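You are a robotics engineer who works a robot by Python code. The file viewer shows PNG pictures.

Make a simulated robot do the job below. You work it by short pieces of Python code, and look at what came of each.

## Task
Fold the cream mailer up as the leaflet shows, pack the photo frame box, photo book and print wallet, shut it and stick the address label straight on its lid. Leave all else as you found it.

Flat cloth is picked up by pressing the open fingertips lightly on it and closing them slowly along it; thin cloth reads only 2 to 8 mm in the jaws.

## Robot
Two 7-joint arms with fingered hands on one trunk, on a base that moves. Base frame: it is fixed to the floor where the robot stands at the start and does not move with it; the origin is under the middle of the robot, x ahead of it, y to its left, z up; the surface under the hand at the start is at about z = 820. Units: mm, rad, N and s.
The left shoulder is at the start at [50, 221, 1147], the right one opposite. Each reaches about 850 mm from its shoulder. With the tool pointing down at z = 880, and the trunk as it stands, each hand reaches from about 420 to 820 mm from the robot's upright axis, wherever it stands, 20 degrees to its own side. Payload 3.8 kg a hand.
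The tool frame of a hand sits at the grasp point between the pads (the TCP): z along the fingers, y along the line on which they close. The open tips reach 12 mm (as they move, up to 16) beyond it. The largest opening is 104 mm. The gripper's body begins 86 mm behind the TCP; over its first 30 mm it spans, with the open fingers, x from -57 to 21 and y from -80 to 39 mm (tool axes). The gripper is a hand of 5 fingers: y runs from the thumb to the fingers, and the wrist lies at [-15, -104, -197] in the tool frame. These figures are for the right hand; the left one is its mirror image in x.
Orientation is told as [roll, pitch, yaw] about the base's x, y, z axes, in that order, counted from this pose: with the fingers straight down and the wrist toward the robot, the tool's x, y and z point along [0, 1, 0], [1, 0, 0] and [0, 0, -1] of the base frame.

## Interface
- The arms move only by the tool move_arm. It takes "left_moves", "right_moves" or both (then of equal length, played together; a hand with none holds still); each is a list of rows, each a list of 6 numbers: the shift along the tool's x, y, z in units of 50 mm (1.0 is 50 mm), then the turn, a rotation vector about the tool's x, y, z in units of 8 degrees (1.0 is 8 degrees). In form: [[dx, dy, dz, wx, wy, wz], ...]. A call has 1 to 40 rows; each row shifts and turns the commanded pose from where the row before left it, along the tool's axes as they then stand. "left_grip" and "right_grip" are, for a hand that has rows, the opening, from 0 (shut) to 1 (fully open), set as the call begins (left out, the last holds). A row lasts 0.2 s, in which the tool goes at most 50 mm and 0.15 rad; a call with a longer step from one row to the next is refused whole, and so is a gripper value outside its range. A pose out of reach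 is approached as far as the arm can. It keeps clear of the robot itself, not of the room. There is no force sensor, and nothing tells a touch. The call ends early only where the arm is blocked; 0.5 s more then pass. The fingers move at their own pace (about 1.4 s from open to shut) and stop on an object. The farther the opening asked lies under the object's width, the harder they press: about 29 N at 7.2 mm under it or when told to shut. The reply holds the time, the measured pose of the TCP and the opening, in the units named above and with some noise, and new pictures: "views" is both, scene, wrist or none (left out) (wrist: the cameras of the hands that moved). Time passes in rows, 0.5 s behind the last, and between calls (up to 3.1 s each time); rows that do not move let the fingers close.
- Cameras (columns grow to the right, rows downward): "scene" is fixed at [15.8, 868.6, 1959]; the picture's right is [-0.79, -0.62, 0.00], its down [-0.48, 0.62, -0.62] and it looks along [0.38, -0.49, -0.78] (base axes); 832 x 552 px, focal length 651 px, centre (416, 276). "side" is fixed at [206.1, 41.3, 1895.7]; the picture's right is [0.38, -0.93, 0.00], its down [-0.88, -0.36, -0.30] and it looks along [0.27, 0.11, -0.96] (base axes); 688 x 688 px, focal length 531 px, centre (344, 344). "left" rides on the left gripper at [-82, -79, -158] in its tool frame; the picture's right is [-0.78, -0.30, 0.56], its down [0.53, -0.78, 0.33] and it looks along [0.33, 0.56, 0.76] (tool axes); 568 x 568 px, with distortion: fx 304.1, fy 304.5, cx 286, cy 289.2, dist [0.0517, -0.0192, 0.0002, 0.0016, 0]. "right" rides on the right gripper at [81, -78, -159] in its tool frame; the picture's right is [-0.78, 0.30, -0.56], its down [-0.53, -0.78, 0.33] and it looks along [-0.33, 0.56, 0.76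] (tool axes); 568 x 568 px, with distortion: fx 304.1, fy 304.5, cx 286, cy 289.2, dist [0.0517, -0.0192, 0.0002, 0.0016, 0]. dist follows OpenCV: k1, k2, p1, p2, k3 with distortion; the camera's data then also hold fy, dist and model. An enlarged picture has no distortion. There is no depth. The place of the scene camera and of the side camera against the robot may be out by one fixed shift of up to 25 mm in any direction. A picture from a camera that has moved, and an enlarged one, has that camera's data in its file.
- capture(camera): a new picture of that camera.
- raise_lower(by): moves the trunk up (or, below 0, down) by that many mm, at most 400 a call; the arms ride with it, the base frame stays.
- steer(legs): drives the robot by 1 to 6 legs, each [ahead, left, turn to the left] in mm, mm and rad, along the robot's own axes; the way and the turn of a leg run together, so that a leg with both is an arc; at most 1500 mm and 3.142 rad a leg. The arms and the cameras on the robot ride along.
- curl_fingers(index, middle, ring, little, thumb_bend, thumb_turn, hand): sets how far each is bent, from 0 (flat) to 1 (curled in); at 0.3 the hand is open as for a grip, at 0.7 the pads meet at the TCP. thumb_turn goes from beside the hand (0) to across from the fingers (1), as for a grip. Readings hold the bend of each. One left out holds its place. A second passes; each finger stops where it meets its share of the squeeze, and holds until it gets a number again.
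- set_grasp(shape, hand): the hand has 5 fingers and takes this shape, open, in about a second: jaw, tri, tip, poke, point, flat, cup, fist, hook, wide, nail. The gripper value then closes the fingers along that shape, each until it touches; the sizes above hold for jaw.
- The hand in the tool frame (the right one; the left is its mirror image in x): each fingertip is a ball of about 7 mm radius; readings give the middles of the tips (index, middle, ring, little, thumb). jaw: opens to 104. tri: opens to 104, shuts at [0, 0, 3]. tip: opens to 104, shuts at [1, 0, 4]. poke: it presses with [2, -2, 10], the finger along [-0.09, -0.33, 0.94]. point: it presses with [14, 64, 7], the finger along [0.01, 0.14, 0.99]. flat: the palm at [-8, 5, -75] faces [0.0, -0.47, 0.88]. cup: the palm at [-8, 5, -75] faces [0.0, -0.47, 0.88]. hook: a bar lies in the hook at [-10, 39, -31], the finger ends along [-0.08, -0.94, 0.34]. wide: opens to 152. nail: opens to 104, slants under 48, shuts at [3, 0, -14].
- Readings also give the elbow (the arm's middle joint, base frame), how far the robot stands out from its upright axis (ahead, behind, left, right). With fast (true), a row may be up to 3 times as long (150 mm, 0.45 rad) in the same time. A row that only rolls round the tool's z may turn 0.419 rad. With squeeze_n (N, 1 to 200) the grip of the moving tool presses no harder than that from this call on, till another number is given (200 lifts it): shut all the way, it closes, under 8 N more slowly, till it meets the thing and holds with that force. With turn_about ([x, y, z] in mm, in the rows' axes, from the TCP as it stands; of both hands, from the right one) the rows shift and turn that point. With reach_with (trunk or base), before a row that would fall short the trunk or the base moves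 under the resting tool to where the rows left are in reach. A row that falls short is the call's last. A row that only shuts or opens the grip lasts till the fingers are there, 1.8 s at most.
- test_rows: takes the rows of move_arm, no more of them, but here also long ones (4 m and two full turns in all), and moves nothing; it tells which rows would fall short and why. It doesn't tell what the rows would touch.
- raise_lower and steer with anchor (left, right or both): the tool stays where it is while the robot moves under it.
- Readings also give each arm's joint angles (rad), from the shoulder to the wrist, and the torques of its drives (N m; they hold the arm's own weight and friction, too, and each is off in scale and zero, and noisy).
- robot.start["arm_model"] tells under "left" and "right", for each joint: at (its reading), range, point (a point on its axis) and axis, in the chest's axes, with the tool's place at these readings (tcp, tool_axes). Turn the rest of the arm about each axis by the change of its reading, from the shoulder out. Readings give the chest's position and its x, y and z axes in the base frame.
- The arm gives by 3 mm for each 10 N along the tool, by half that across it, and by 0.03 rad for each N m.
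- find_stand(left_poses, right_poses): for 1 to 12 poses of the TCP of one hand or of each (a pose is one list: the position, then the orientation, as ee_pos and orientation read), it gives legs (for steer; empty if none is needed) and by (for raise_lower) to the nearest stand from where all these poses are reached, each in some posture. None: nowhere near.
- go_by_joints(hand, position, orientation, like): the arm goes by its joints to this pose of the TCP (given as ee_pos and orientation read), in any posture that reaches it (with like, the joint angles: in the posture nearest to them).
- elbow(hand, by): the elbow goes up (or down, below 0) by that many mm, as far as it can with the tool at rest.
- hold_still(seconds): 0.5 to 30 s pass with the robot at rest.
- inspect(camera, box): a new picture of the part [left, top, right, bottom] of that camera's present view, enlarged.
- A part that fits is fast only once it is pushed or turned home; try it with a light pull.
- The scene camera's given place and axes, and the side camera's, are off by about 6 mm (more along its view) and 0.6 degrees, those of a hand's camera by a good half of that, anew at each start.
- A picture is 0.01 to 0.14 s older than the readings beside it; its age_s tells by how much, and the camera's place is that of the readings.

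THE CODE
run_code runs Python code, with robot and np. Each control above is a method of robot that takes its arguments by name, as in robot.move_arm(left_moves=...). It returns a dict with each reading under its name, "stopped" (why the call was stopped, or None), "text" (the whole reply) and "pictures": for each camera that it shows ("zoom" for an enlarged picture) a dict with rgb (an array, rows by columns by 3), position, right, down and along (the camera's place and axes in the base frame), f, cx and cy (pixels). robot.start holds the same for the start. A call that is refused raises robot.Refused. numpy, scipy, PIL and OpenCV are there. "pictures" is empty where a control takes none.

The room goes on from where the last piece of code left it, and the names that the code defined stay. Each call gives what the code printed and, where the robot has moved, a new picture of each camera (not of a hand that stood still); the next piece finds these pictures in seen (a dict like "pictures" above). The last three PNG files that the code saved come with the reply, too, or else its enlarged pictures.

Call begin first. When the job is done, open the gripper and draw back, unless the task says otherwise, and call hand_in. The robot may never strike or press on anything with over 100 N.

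Request:
begin()

```text
The code runs in /workdir/runs/start0.
clock: 0.0
left_ee_pos: [272.5, 415.5, 1110.3]
left_orientation: [0.0, 0.0, -0.003]
left_width: 103.7
left_shape: jaw
left_bend: [0.3, 0.3, 0.3, 0.3, 0.3, 0.97]
left_fingertips: [[-5.9, 58.5, 3.4], [11.2, 59.3, 3.8], [27.9, 60.0, -0.2], [43.4, 57.3, -19.3], [-0.8, -58.9, 1.5]]
left_joint angles: [-0.511, 1.028, 1.585, 2.375, 1.655, -1.843, 0.269]
left_joint torques: [0.88, 10.4, 4.59, -1.51, -0.21, 1.06, 0.13]
left_elbow: [-27.3, 484.9, 1045.5]
right_ee_pos: [451.2, 69.9, 1027.5]
right_orientation: [0.0, 0.001, 0.0]
right_width: 103.6
right_shape: jaw
right_bend: [0.3, 0.3, 0.3, 0.3, 0.3, 0.97]
right_fingertips: [[5.8, 57.6, 3.6], [-11.3, 59.1, 3.4], [-28.0, 58.9, 0.0], [-42.9, 56.9, -18.9], [-0.4, -59.1, 2.2]]
right_joint angles: [1.566, 0.213, -1.216, 1.89, -2.295, 1.892, -1.73]
right_joint torques: [14.71, 0.15, 8.84, 1.21, -0.74, -0.27, 0.04]
right_elbow: [339.1, -255.3, 1111.5]
trunk travel left (down, up): [-225.0, 231.0]
robot x, y, heading: [-2.4, 0.4, -0.002]
stands out: [527.0, 316.0, 545.0, 319.0]
chest position: [11.4, -0.3, 1152.4]
chest axes: [[0.99, 0.0, -0.141], [0.0, 1.0, -0.0001], [0.141, 0.0001, 0.99]]
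at 0 s; pictures: scene, right, left, side
```

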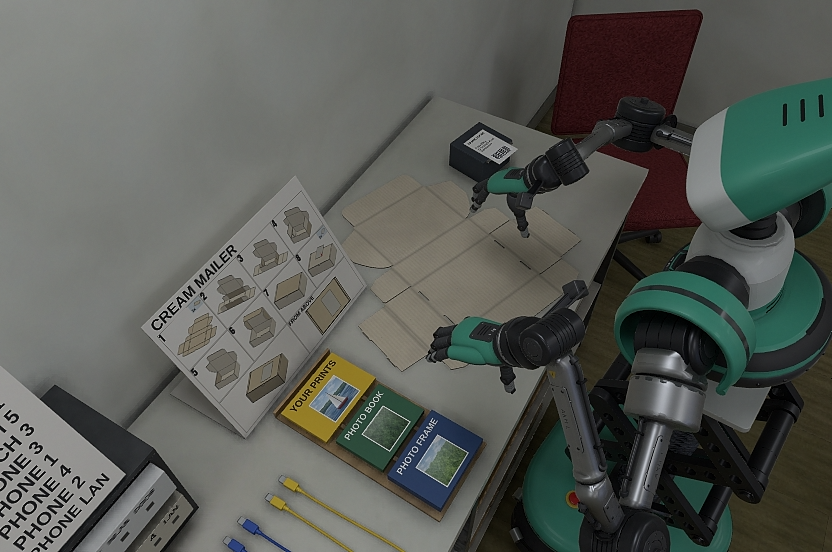

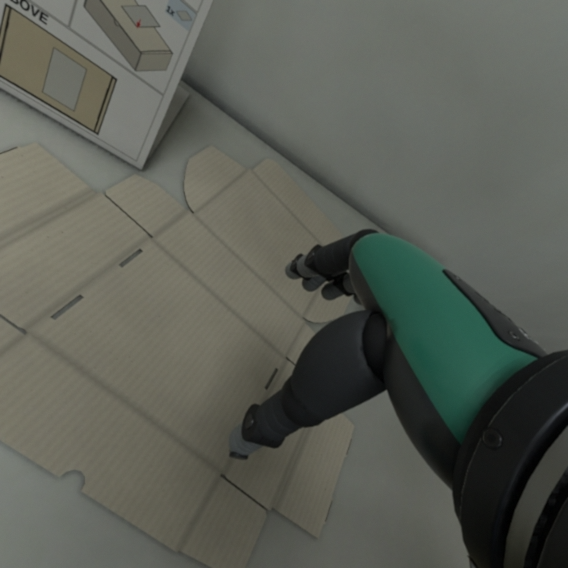

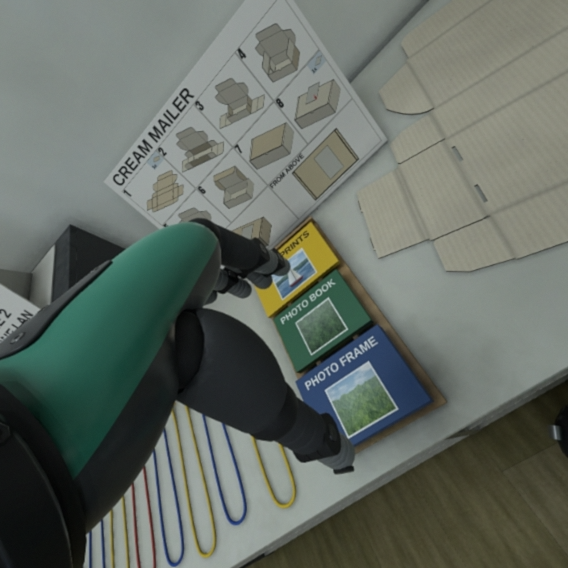

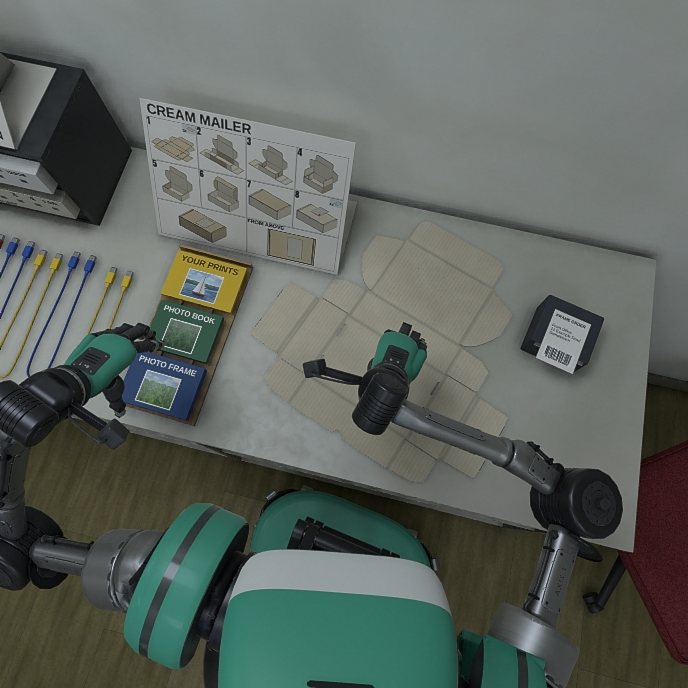

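```python
from PIL import Image
import os, json
print(robot.start.keys())
print(robot.start['arm_model'])
def save(p, name):
    Image.fromarray(np.asarray(p['rgb']).astype(np.uint8)).save(name)
r=robot.inspect(camera='side', box=[135,90,365,280]); save(r['pictures']['zoom'],'a.png')
print({k:v for k,v in r['pictures']['zoom'].items() if k!='rgb'}, r['pictures']['zoom']['rgb'].shape)
r=robot.inspect(camera='scene', box=[135,170,375,440]); save(r['pictures']['zoom'],'b.png')
r=robot.inspect(camera='left', box=[100,0,390,290]); save(r['pictures']['zoom'],'c.png')
```

```text
dict_keys(['stopped', 'text', 'clock', 'left_ee_pos', 'left_orientation', 'left_width', 'left_shape', 'left_bend', 'left_fingertips', 'left_joint angles', 'left_joint torques', 'left_elbow', 'right_ee_pos', 'right_orientation', 'right_width', 'right_shape', 'right_bend', 'right_fingertips', 'right_joint angles', 'right_joint torques', 'right_elbow', 'trunk travel left (down, up)', 'robot x, y, heading', 'stands out', 'chest position', 'chest axes', 'pictures', 'arm_model'])
{'left': {'at': [-0.51103, 1.0273, 1.58458, 2.37522, 1.65422, -1.84307, 0.26913], 'range': [[-1.15192, 2.96706], [-0.40143, 2.56563], [-2.56563, 2.56563], [0.03491, 2.51327], [-2.86234, 2.86234], [-2.00713, 2.00713], [-3.00197, 3.00197]], 'point': [[39.8, 151.9, 0.3], [39.8, 221.0, 0.3], [17.6, 295.9, -39.2], [-22.1, 486.2, -109.1], [30.1, 487.7, -13.4], [133.6, 430.1, 175.6], [172.6, 430.1, 136.8]], 'axis': [[0.0, -1.0, -0.0001], [0.8723, 0.0001, -0.4889], [0.2528, -0.856, 0.451], [0.878, 0.0072, -0.4785], [-0.464, 0.2581, -0.8474], [-0.1902, -0.9633, -0.1893], [-0.7086, 0.0013, 0.7057]], 'slides': [False, False, False, False, False, False, False], 'tcp': [264.8, 414.9, -4.9], 'tool_axes': [[0.0027, 1.0, 0.001], [0.99, -0.0028, 0.1412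], [0.1412, 0.0006, -0.99]]}, 'right': {'at': [1.56486, 0.21328, -1.21719, 1.89106, -2.29493, 1.89194, -1.7298], 'range': [[-1.15192, 2.96706], [-0.40143, 2.56563], [-2.56563, 2.56563], [0.03491, 2.51327], [-2.86234, 2.86234], [-2.00713, 2.00713], [-3.00197, 3.00197]], 'point': [[39.8, -152.2, 0.2], [39.8, -221.2, 0.2], [125.4, -239.8, -0.3], [331.1, -255.9, 8.8], [348.1, -155.0, 46.4], [321.9, 53.9, 119.9], [360.9, 53.9, 81.0]], 'axis': [[0.0, -1.0, -0.0001], [-0.0057, 0.0001, -1.0], [0.9773, -0.2117, -0.0056], [-0.0679, -0.3385, 0.9385], [-0.1173, 0.9369, 0.3294], [-0.6972, 0.1585, -0.6992], [0.7081, 0.0001, -0.7061]], 'slides': [False, False, False, False, False, False, False], 'tcp': [453.1, 68.9, -60.7], 'tool_axes': [[0.0001, 1.0, 0.0002], [0.9901, -0.0001, 0.1406], [0.1406, 0.0001, -0.9901]]}}
{'position': array([ 206.1,   41.3, 1895.7]), 'right': array([ 0.3774, -0.9261,  0.    ]), 'down': array([-0.8845, -0.3604, -0.2962]), 'along': array([ 0.2743,  0.1118, -0.9551]), 'f': 1587.8, 'cx': 625.2, 'cy': 819.6, 'age_s': 0.027} (688, 688, 3)
at 0 s; pictures: a.png, b.png, c.png
```

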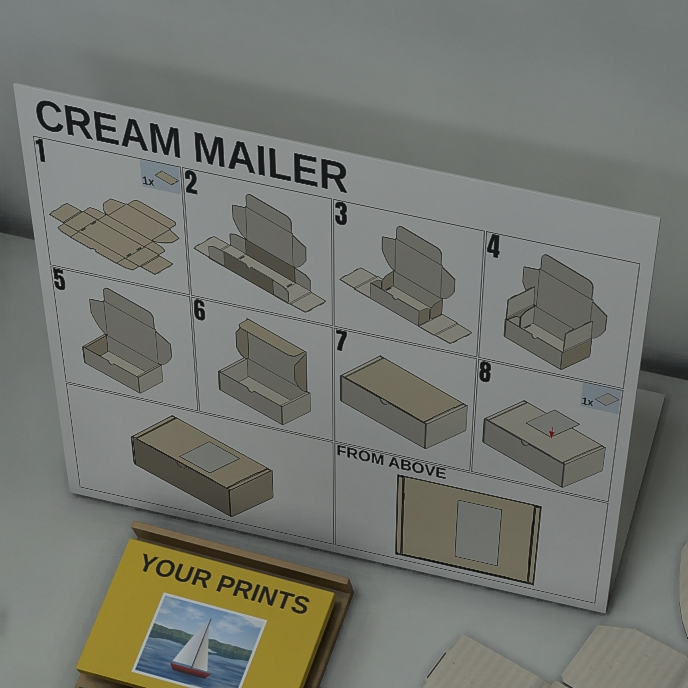

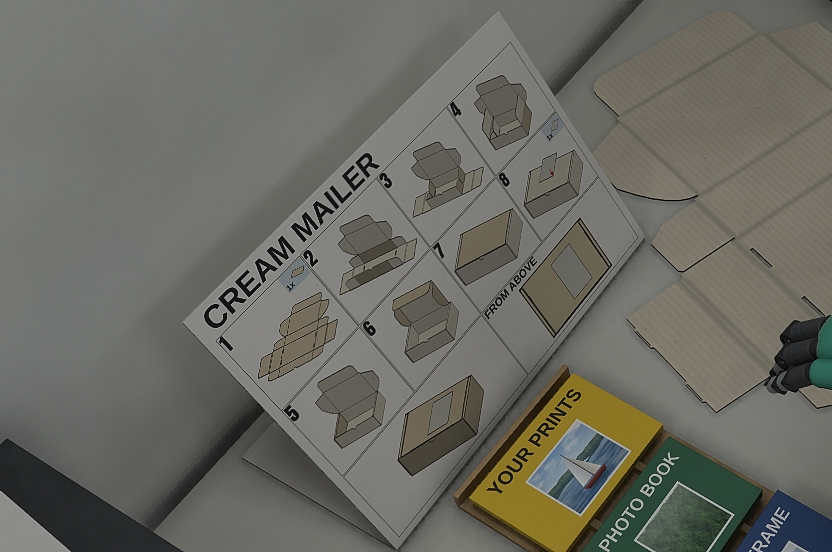

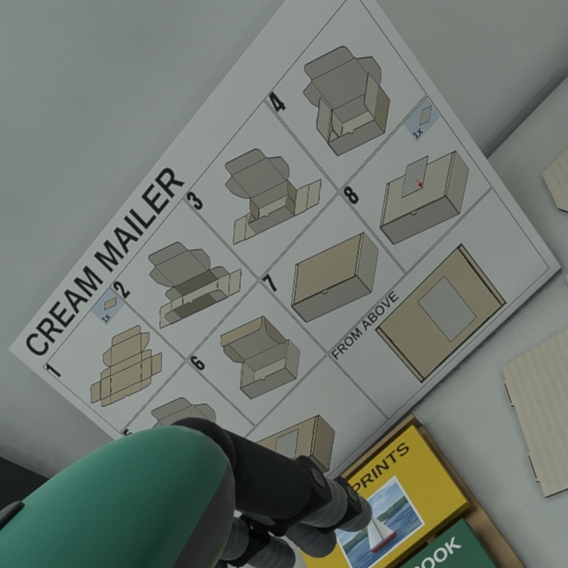

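```python
r=robot.inspect(camera='side', box=[145,110,255,220]); save(r['pictures']['zoom'],'a.png')
r=robot.inspect(camera='side', box=[240,125,355,240]); save(r['pictures']['zoom'],'b.png')
r=robot.inspect(camera='side', box=[235,175,345,285]); save(r['pictures']['zoom'],'c.png')
```

```text
at 0 s; pictures: a.png, b.png, c.png
```

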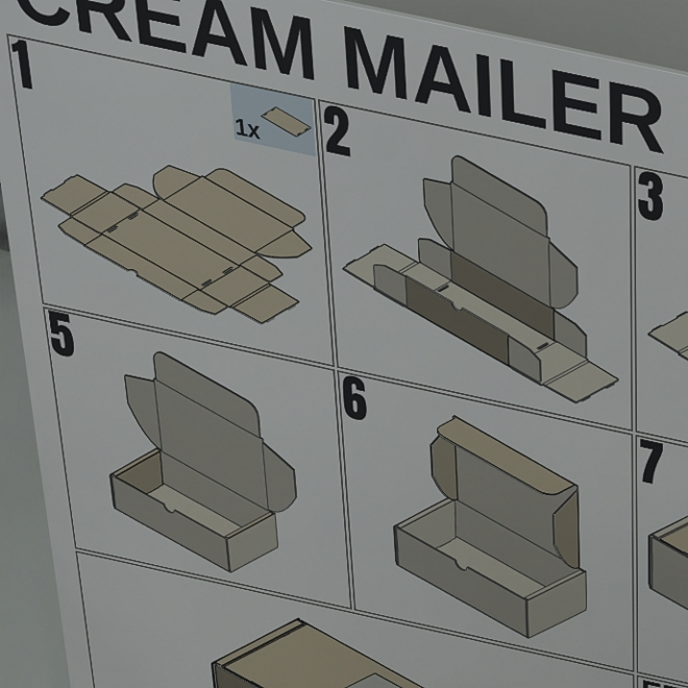

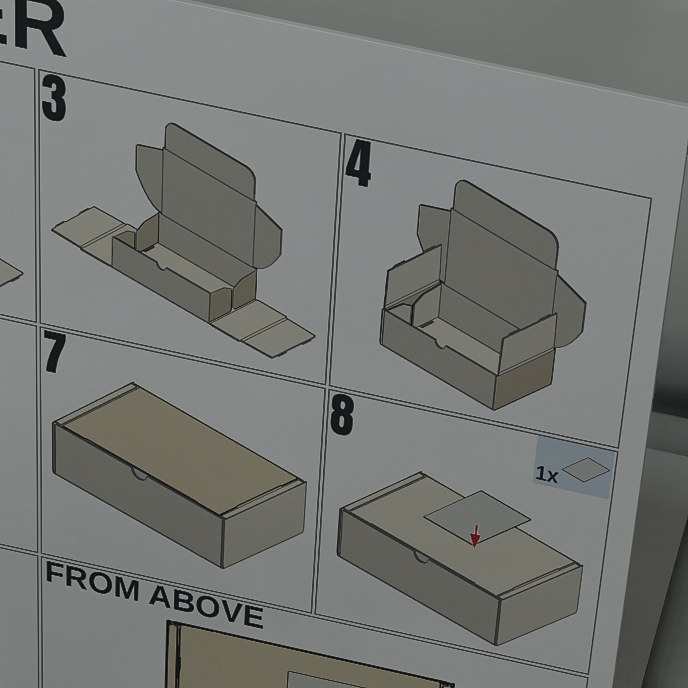

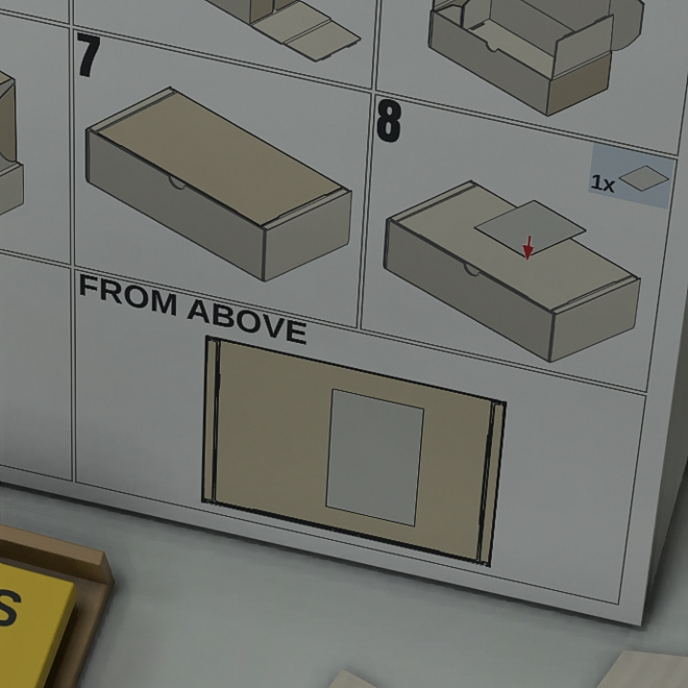

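```python
lib = r'''
import numpy as np, cv2
from PIL import Image, ImageDraw
from scipy.spatial.transform import Rotation as Rot, Slerp
R0=np.array([[0,1,0],[1,0,0],[0,0,-1.]]).T
S={}
def upd(r):
    for k,v in r.items():
        if k not in ('pictures','text'): S[k]=v
    return r
def Rof(o): return Rot.from_euler('xyz',o).as_matrix()@R0
def oof(R): return Rot.from_matrix(R@R0.T).as_euler('xyz')
def pose(h): return np.array(S[h+'_ee_pos'],float), Rof(S[h+'_orientation'])
def save(p,name):
    a=p['rgb'] if isinstance(p,dict) else p
    Image.fromarray(np.asarray(a).astype(np.uint8)).save(name)
def ray(p,u,v):
    if p.get('dist') is not None and np.any(np.array(p['dist'])!=0):
        K=np.array([[p['f'],0,p['cx']],[0,p.get('fy',p['f']),p['cy']],[0,0,1.]])
        x,y=cv2.undistortPoints(np.array([[[u,v]]],float),K,np.array(p['dist'],float))[0,0]
    else:
        x=(u-p['cx'])/p['f']; y=(v-p['cy'])/p.get('fy',p['f'])
    d=np.array(p['along'])+x*np.array(p['right'])+y*np.array(p['down'])
    return np.array(p['position'],float), d/np.linalg.norm(d)
def onz(p,u,v,z):
    o,d=ray(p,u,v); return o+d*(z-o[2])/d[2]
def proj(p,P):
    P=np.atleast_2d(np.array(P,float))-np.array(p['position'])
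    c=np.stack([P@np.array(p['right']),P@np.array(p['down']),P@np.array(p['along'])],1)
    x=c[:,0]/c[:,2]; y=c[:,1]/c[:,2]
    if p.get('dist') is not None:
        k1,k2,p1,p2,k3=p['dist']; r2=x*x+y*y; f=1+k1*r2+k2*r2*r2+k3*r2**3
        x,y=x*f+2*p1*x*y+p2*(r2+2*x*x), y*f+p1*(r2+2*y*y)+2*p2*x*y
    return np.stack([x*p['f']+p['cx'],y*p.get('fy',p['f'])+p['cy']],1)
def tri(obs):
    A=np.zeros((3,3)); b=np.zeros(3); rs=[]
    for p,u,v in obs:
        o,d=ray(p,u,v); M=np.eye(3)-np.outer(d,d); A+=M; b+=M@o; rs.append((o,M))
    X=np.linalg.solve(A,b)
    return X,[float(np.linalg.norm(M@(X-o))) for o,M in rs]
np.set_printoptions(precision=1,suppress=True,linewidth=160)
'''
open('lib.py','w').write(lib); exec(lib)
upd(robot.start)
CMD={h:pose(h) for h in ('left','right')}
def plan_rows(p0,Ra,way,step=25.,astep=0.12):
    rows=[]; p=p0.copy(); R=Ra.copy()
    for (p1,R1) in way:
        p1=np.array(p1,float); R1=R if R1 is None else R1
        ang=np.linalg.norm(Rot.from_matrix(R.T@R1).as_rotvec())
        n=max(1,int(np.ceil(max(np.linalg.norm(p1-p)/step,ang/astep)-1e-6)))
        rv=Rot.from_matrix(R.T@R1).as_rotvec()/n; dp=(p1-p)/n
        for i in range(n):
            rows.append(list(R.T@dp/50.)+list(rv/np.radians(8)))
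            R=R@Rot.from_rotvec(rv).as_matrix()
        p=p1; R=R1
    return rows,(p,R)
def brief(h):
    return f"{h} {np.array(S[h+'_ee_pos'])} ori {np.round(np.degrees(S[h+'_orientation']),1)} w {S[h+'_width']}"
r=robot.test_rows(right_moves=plan_rows(*CMD['right'],[([400,-330,1100],None)])[0]); print(r['text'])
rows,e=plan_rows(*CMD['right'],[([400,-330,1100],None)],step=40)
r=upd(robot.move_arm(right_moves=rows)); print(r['text'])
```

```text
every row is in reach
right fingertips at the last pose, as now bent (base frame): [[458.0, -324.0, 1098.0], [459.0, -341.0, 1097.0], [459.0, -358.0, 1101.0], [457.0, -373.0, 1120.0], [341.0, -330.0, 1099.0]]
clock: 2.9
left_ee_pos: [272.7, 415.7, 1110.0]
left_orientation: [0.0, 0.0, -0.003]
left_width: 103.7
left_shape: jaw
left_bend: [0.3, 0.3, 0.3, 0.3, 0.3, 0.97]
left_fingertips: [[-5.9, 58.5, 3.4], [11.2, 59.3, 3.8], [27.9, 60.0, -0.2], [43.4, 57.3, -19.3], [-0.8, -58.9, 1.5]]
left_joint angles: [-0.508, 1.031, 1.588, 2.372, 1.658, -1.847, 0.271]
left_joint torques: [1.05, 10.41, 4.92, -1.46, -0.22, 1.03, 0.09]
left_elbow: [-25.2, 486.5, 1043.6]
right_ee_pos: [397.9, -331.2, 1097.7]
right_orientation: [0.0, 0.001, 0.0]
right_width: 103.6
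right_shape: jaw
right_bend: [0.3, 0.3, 0.3, 0.3, 0.3, 0.97]
right_fingertips: [[5.8, 57.6, 3.6], [-11.3, 59.1, 3.4], [-28.0, 58.9, 0.0], [-42.9, 56.9, -18.9], [-0.4, -59.1, 2.2]]
right_joint angles: [1.606, 1.696, -0.935, 2.293, -1.581, 1.428, -2.517]
right_joint torques: [5.22, 1.45, 8.23, -1.89, -0.52, -0.65, 0.1]
right_elbow: [39.1, -515.0, 1164.7]
right joints allow a turn about the tool's z of: [0.698, -0.349]
trunk travel left (down, up): [-225.0, 231.0]
robot x, y, heading: [-2.4, 0.4, -0.002]
stands out: [473.0, 316.0, 545.0, 583.0]
chest position: [11.3, 0.9, 1151.0]
chest axes: [[0.9897, 0.0, -0.1431], [0.0, 1.0, -0.0003], [0.1431, 0.0003, 0.9897]]
at 3 s; pictures: scene, right, side
```

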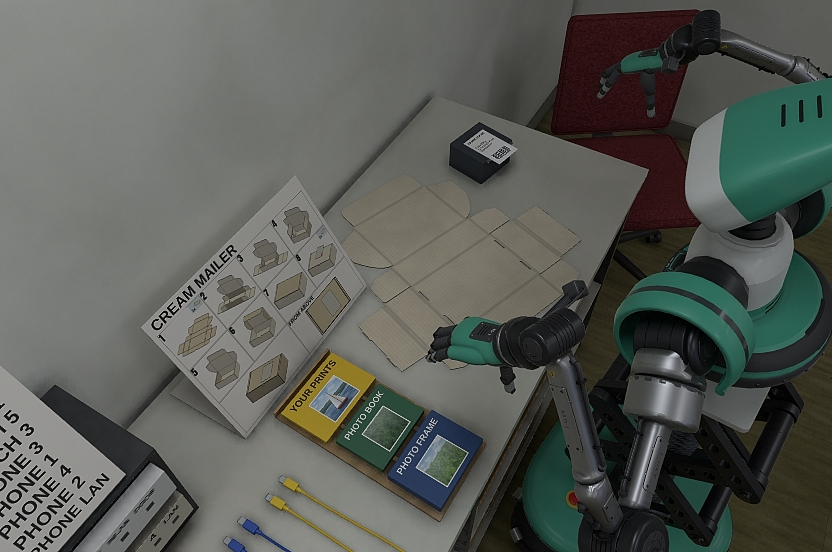

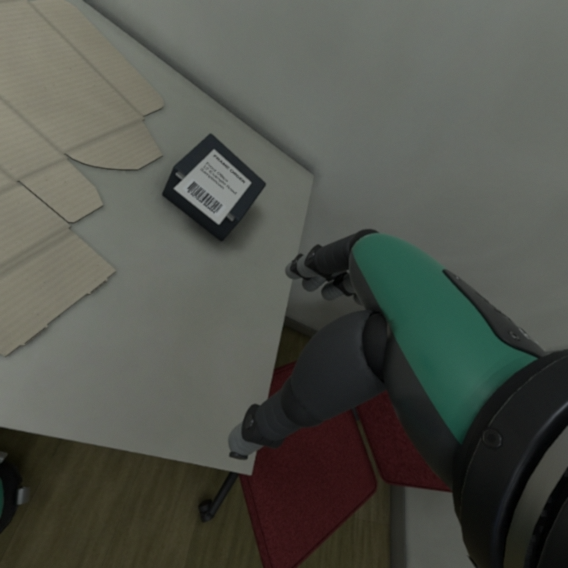

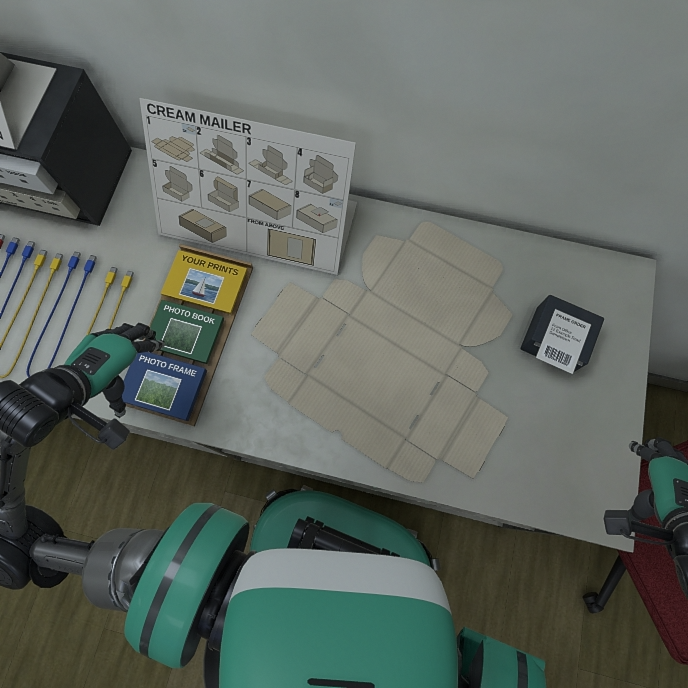

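```python
def topdown(p,z,x0,x1,y0,y1,s=2.0,grid=50,name=None,gain=1.3):
    # image up = +x, left = +y
    H=int((x1-x0)*s); W=int((y1-y0)*s)
    X,Y=np.meshgrid(x1-np.arange(H)/s,y1-np.arange(W)/s,indexing='ij')
    uv=proj(p,np.stack([X.ravel(),Y.ravel(),np.full(X.size,z)],1)).astype(np.float32)
    im=cv2.remap(np.asarray(p['rgb']).astype(np.uint8),uv[:,0].reshape(H,W),uv[:,1].reshape(H,W),cv2.INTER_CUBIC)
    im=np.clip(im*gain,0,255).astype(np.uint8)
    I=Image.fromarray(im); d=ImageDraw.Draw(I)
    if grid:
        for x in range(int(np.ceil(x0/grid))*grid,int(x1)+1,grid):
            d.line([(0,(x1-x)*s),(12,(x1-x)*s)],fill=(255,0,0)); d.text((14,(x1-x)*s-5),str(x),fill=(255,0,0))
            for y in range(int(np.ceil(y0/grid))*grid,int(y1)+1,grid):
                u,v=(y1-y)*s,(x1-x)*s; d.line([(u-2,v),(u+2,v)],fill=(255,0,0)); d.line([(u,v-2),(u,v+2)],fill=(255,0,0))
        for y in range(int(np.ceil(y0/grid))*grid,int(y1)+1,grid):
            d.text(((y1-y)*s-8,2),str(y),fill=(255,0,0))
    if name: I.save(name)
    return I
z1=robot.inspect(camera='side', box=[240,210,525,495])['pictures']['zoom']; save(z1,'a.png')
z2=robot.inspect(camera='scene', box=[330,160,600,380])['pictures']['zoom']; save(z2,'b.png')
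topdown(z1,821,230,830,-230,370,1.8,name='c.png')
seen0=dict(seen)
```

```text
at 3 s; pictures: a.png, b.png, c.png
```

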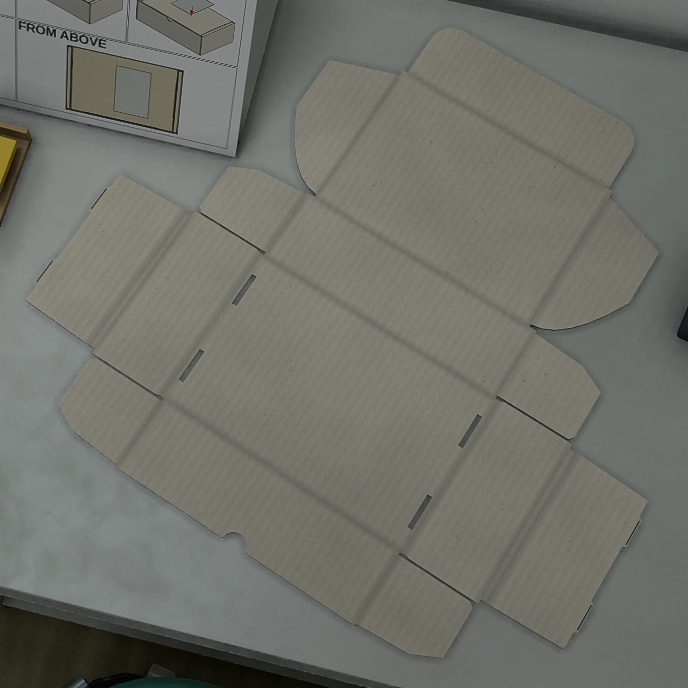

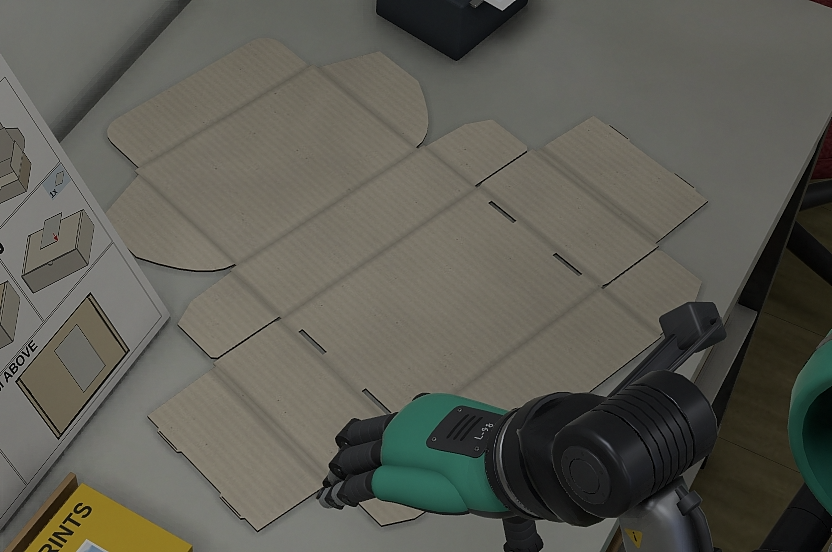

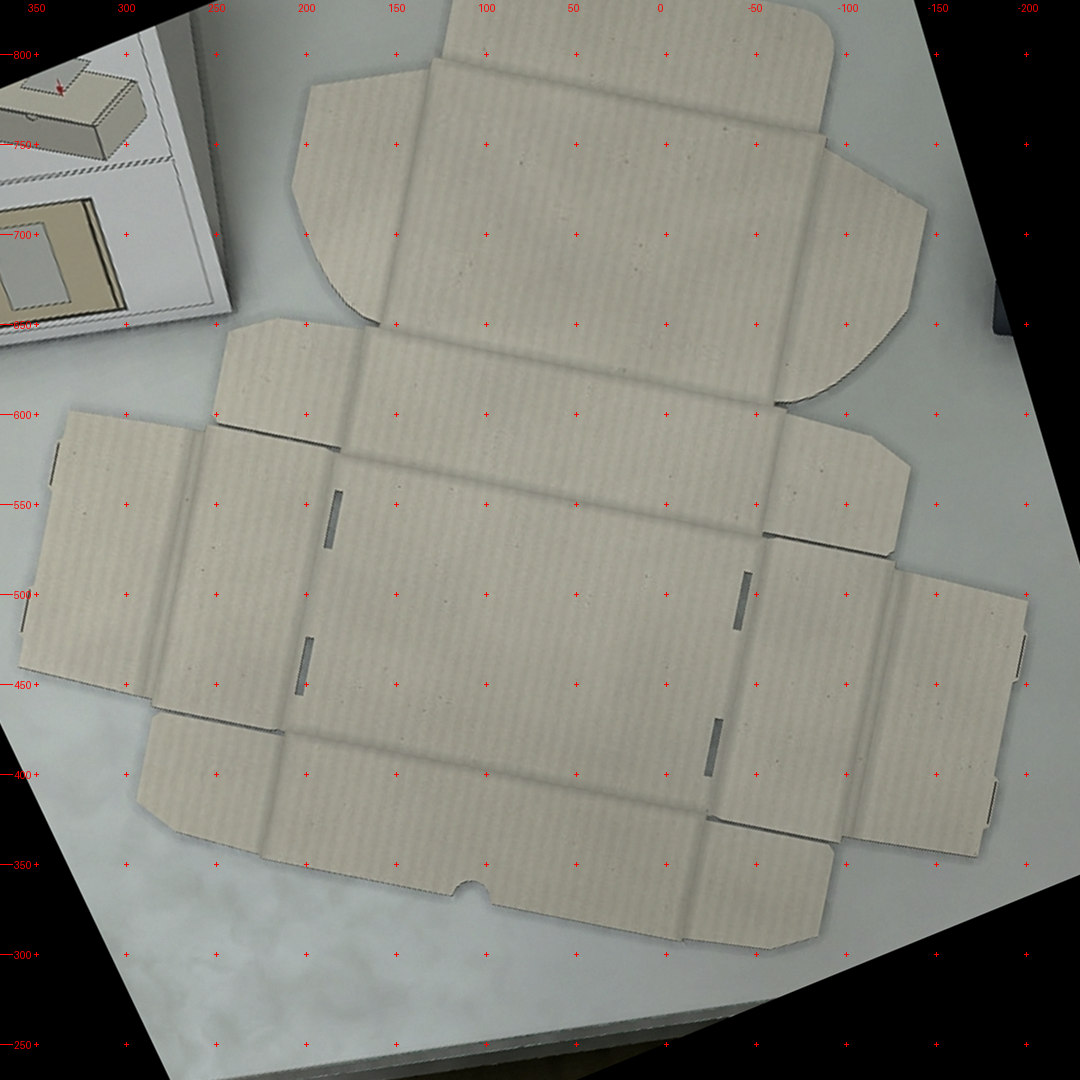

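```python
sd=robot.capture(camera='side')['pictures']['side']
topdown(sd,820,100,1000,-550,800,0.9,grid=100,name='a.png')
z3=robot.inspect(camera='side', box=[505,280,620,395])['pictures']['zoom']; save(z3,'b.png')
z4=robot.inspect(camera='scene', box=[260,335,500,530])['pictures']['zoom']; save(z4,'c.png')
```

```text
at 3 s; pictures: a.png, b.png, c.png
```

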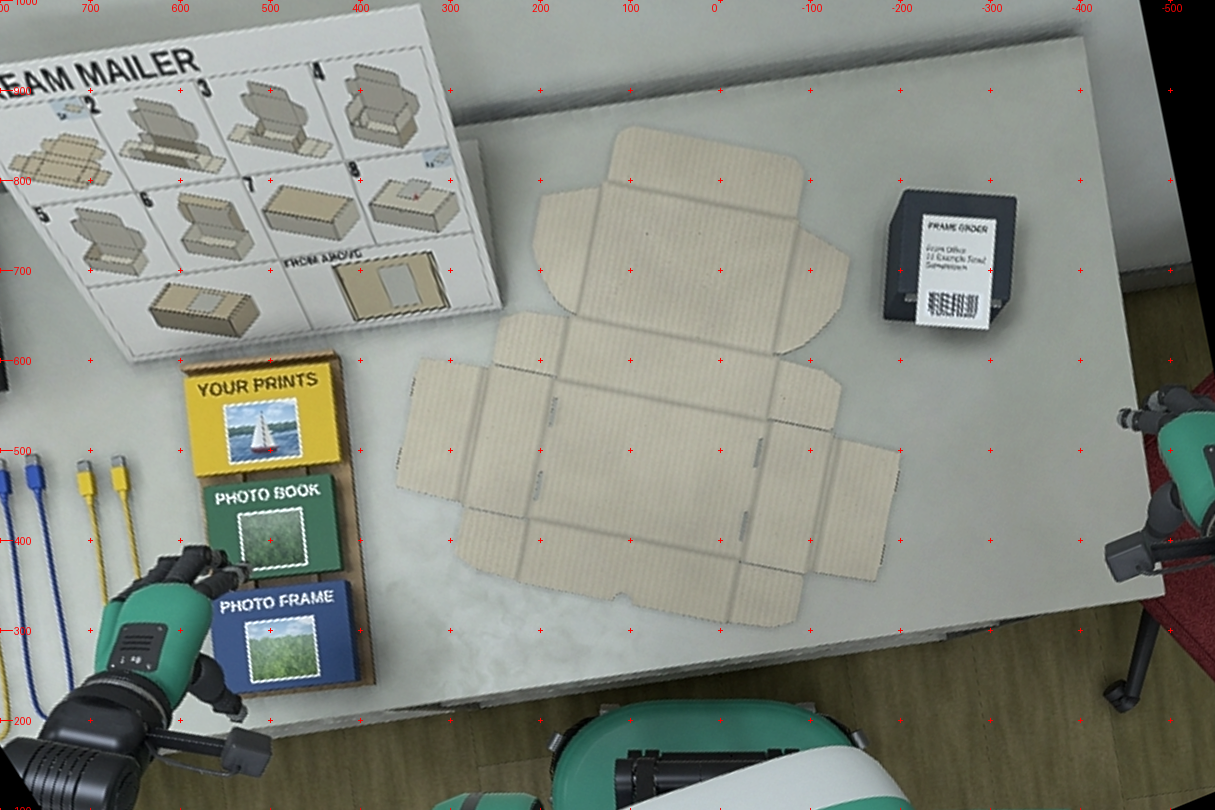

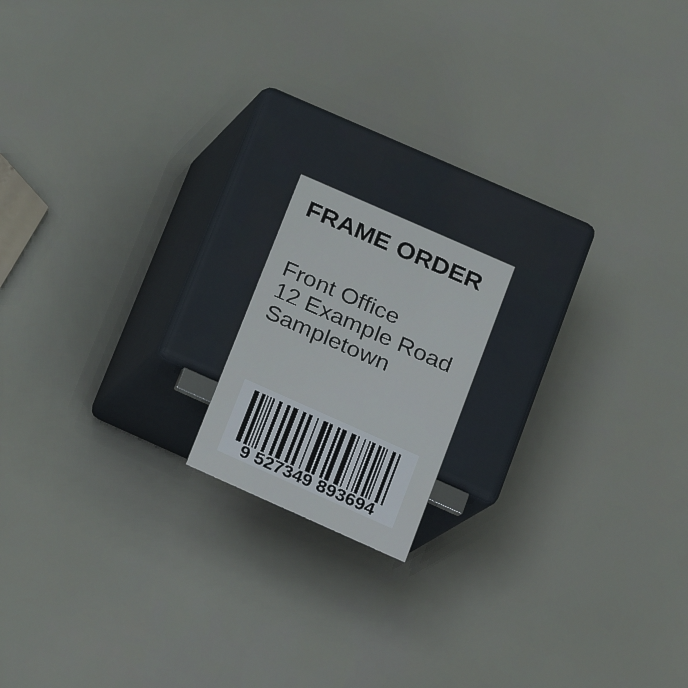

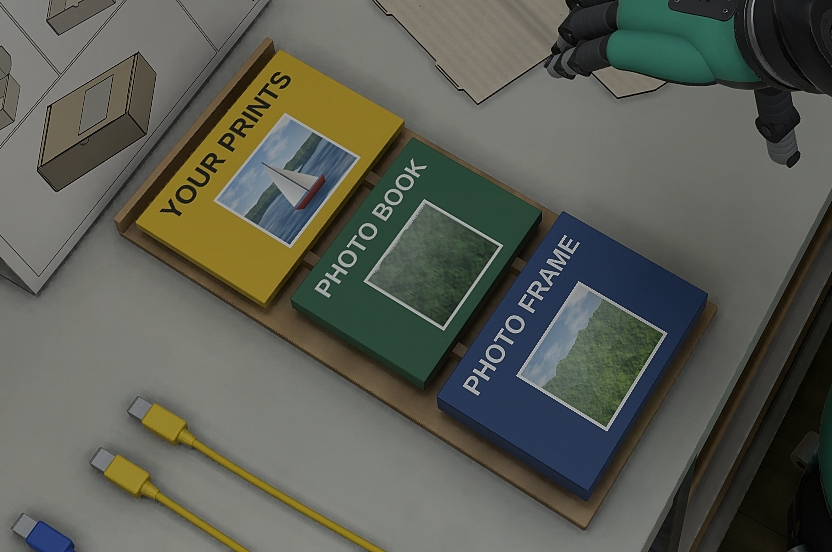

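```python
z5=robot.inspect(camera='scene', box=[430,110,540,195])['pictures']['zoom']; save(z5,'a.png')
z6=robot.inspect(camera='right', box=[150,120,280,250])['pictures']['zoom']; save(z6,'b.png')
z7=robot.inspect(camera='side', box=[100,235,290,435])['pictures']['zoom']; save(z7,'c.png')
```

```text
at 3 s; pictures: a.png, b.png, c.png
```

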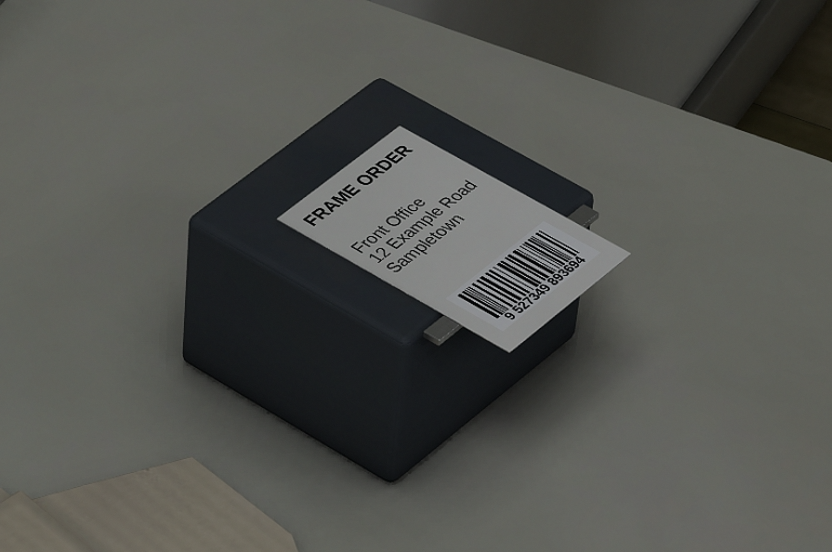

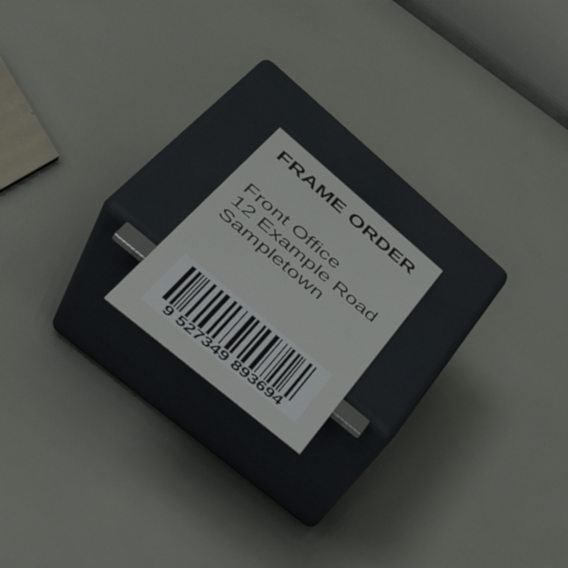

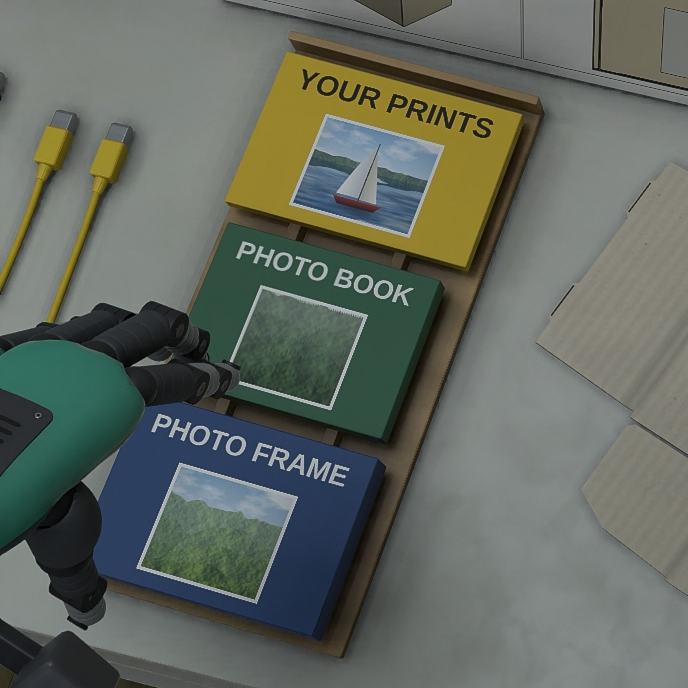

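```python
CMD['right']=e
def go(h,way,grip=None,step=25.,astep=0.12,hold=0,views=None,**kw):
    if isinstance(way,tuple): way=[way]
    rows,e=plan_rows(*CMD[h],way,step,astep)
    rows+= [[0]*6]*hold
    out=None
    for i in range(0,len(rows),40):
        a={h+'_moves':rows[i:i+40]}
        if grip is not None: a[h+'_grip']=grip
        if views: a['views']=views
        out=upd(robot.move_arm(**a,**kw))
        if out['stopped']:
            print('STOPPED',out['stopped']); CMD[h]=pose(h); return out
    CMD[h]=e
    return out
def tips(h):
    p,R=pose(h); return p+np.array(S[h+'_fingertips'])@R.T
def zoom(cam,box): return robot.inspect(camera=cam,box=[int(b) for b in box])['pictures']['zoom']
def cap(cam): return robot.capture(camera=cam)['pictures'][cam]
def mosaic(ps,name,cols=2,size=None,gain=1.0):
    ims=[np.clip((np.asarray(p['rgb']) if isinstance(p,dict) else np.asarray(p))*gain,0,255).astype(np.uint8) for p in ps]
    H=max(i.shape[0] for i in ims); W=max(i.shape[1] for i in ims)
    rows=(len(ims)+cols-1)//cols
    M=np.zeros((H*rows,W*cols,3),np.uint8)
    for k,i in enumerate(ims): M[(k//cols)*H:(k//cols)*H+i.shape[0],(k%cols)*W:(k%cols)*W+i.shape[1]]=i
    Image.fromarray(M).save(name)
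go('right',([480,-60,980],Rof([0,0,0])),step=40)
ims=[];ims2=[]
for sh,g in (('nail',0.3),('poke',None),('point',None),('tip',0.0)):
    r=upd(robot.set_grasp(shape=sh,hand='right'))
    if g is not None: go('right',(CMD['right'][0],None),grip=g)
    print(sh,S['right_fingertips'],S['right_bend'],S['right_width'])
    ims.append(zoom('right',[200,220,450,470]))
    c=proj(seen0['scene'],pose('right')[0]+[0,0,30])[0]
    ims2.append(zoom('scene',[c[0]-70,c[1]-47,c[0]+70,c[1]+47]))
mosaic(ims,'a.png',gain=1.6); mosaic(ims2,'b.png',gain=1.6)
```

```text
nail [[2.0, 23.1, -13.8], [-8.7, -3.4, -47.5], [-25.2, -7.0, -55.1], [-35.9, -8.2, -60.9], [1.4, -24.4, -15.3]] [0.7, 0.93, 0.95, 0.96, 0.5, 1.0] 32.5
poke [[2.1, 2.4, 3.7], [-9.7, -3.4, -44.6], [-25.7, -6.6, -50.2], [-36.9, -9.1, -55.4], [10.0, 0.3, -39.3]] [0.7, 0.91, 0.92, 0.93, 1.0, 0.95] 0.0
point [[14.7, 65.4, -0.8], [-9.2, -8.0, -55.6], [-25.1, -10.2, -60.3], [-36.5, -11.1, -62.5], [18.6, 33.9, -25.3]] [0.27, 0.98, 0.98, 0.97, 0.97, 0.59] 0.0
tip [[1.6, 3.1, 3.8], [-7.3, -4.0, -47.4], [-24.8, -6.9, -56.0], [-36.9, -8.6, -60.2], [0.2, -9.5, 4.3]] [0.7, 0.93, 0.95, 0.96, 0.7, 1.0] 0.2
at 16 s; pictures: scene, right, side, a.png, b.png
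```

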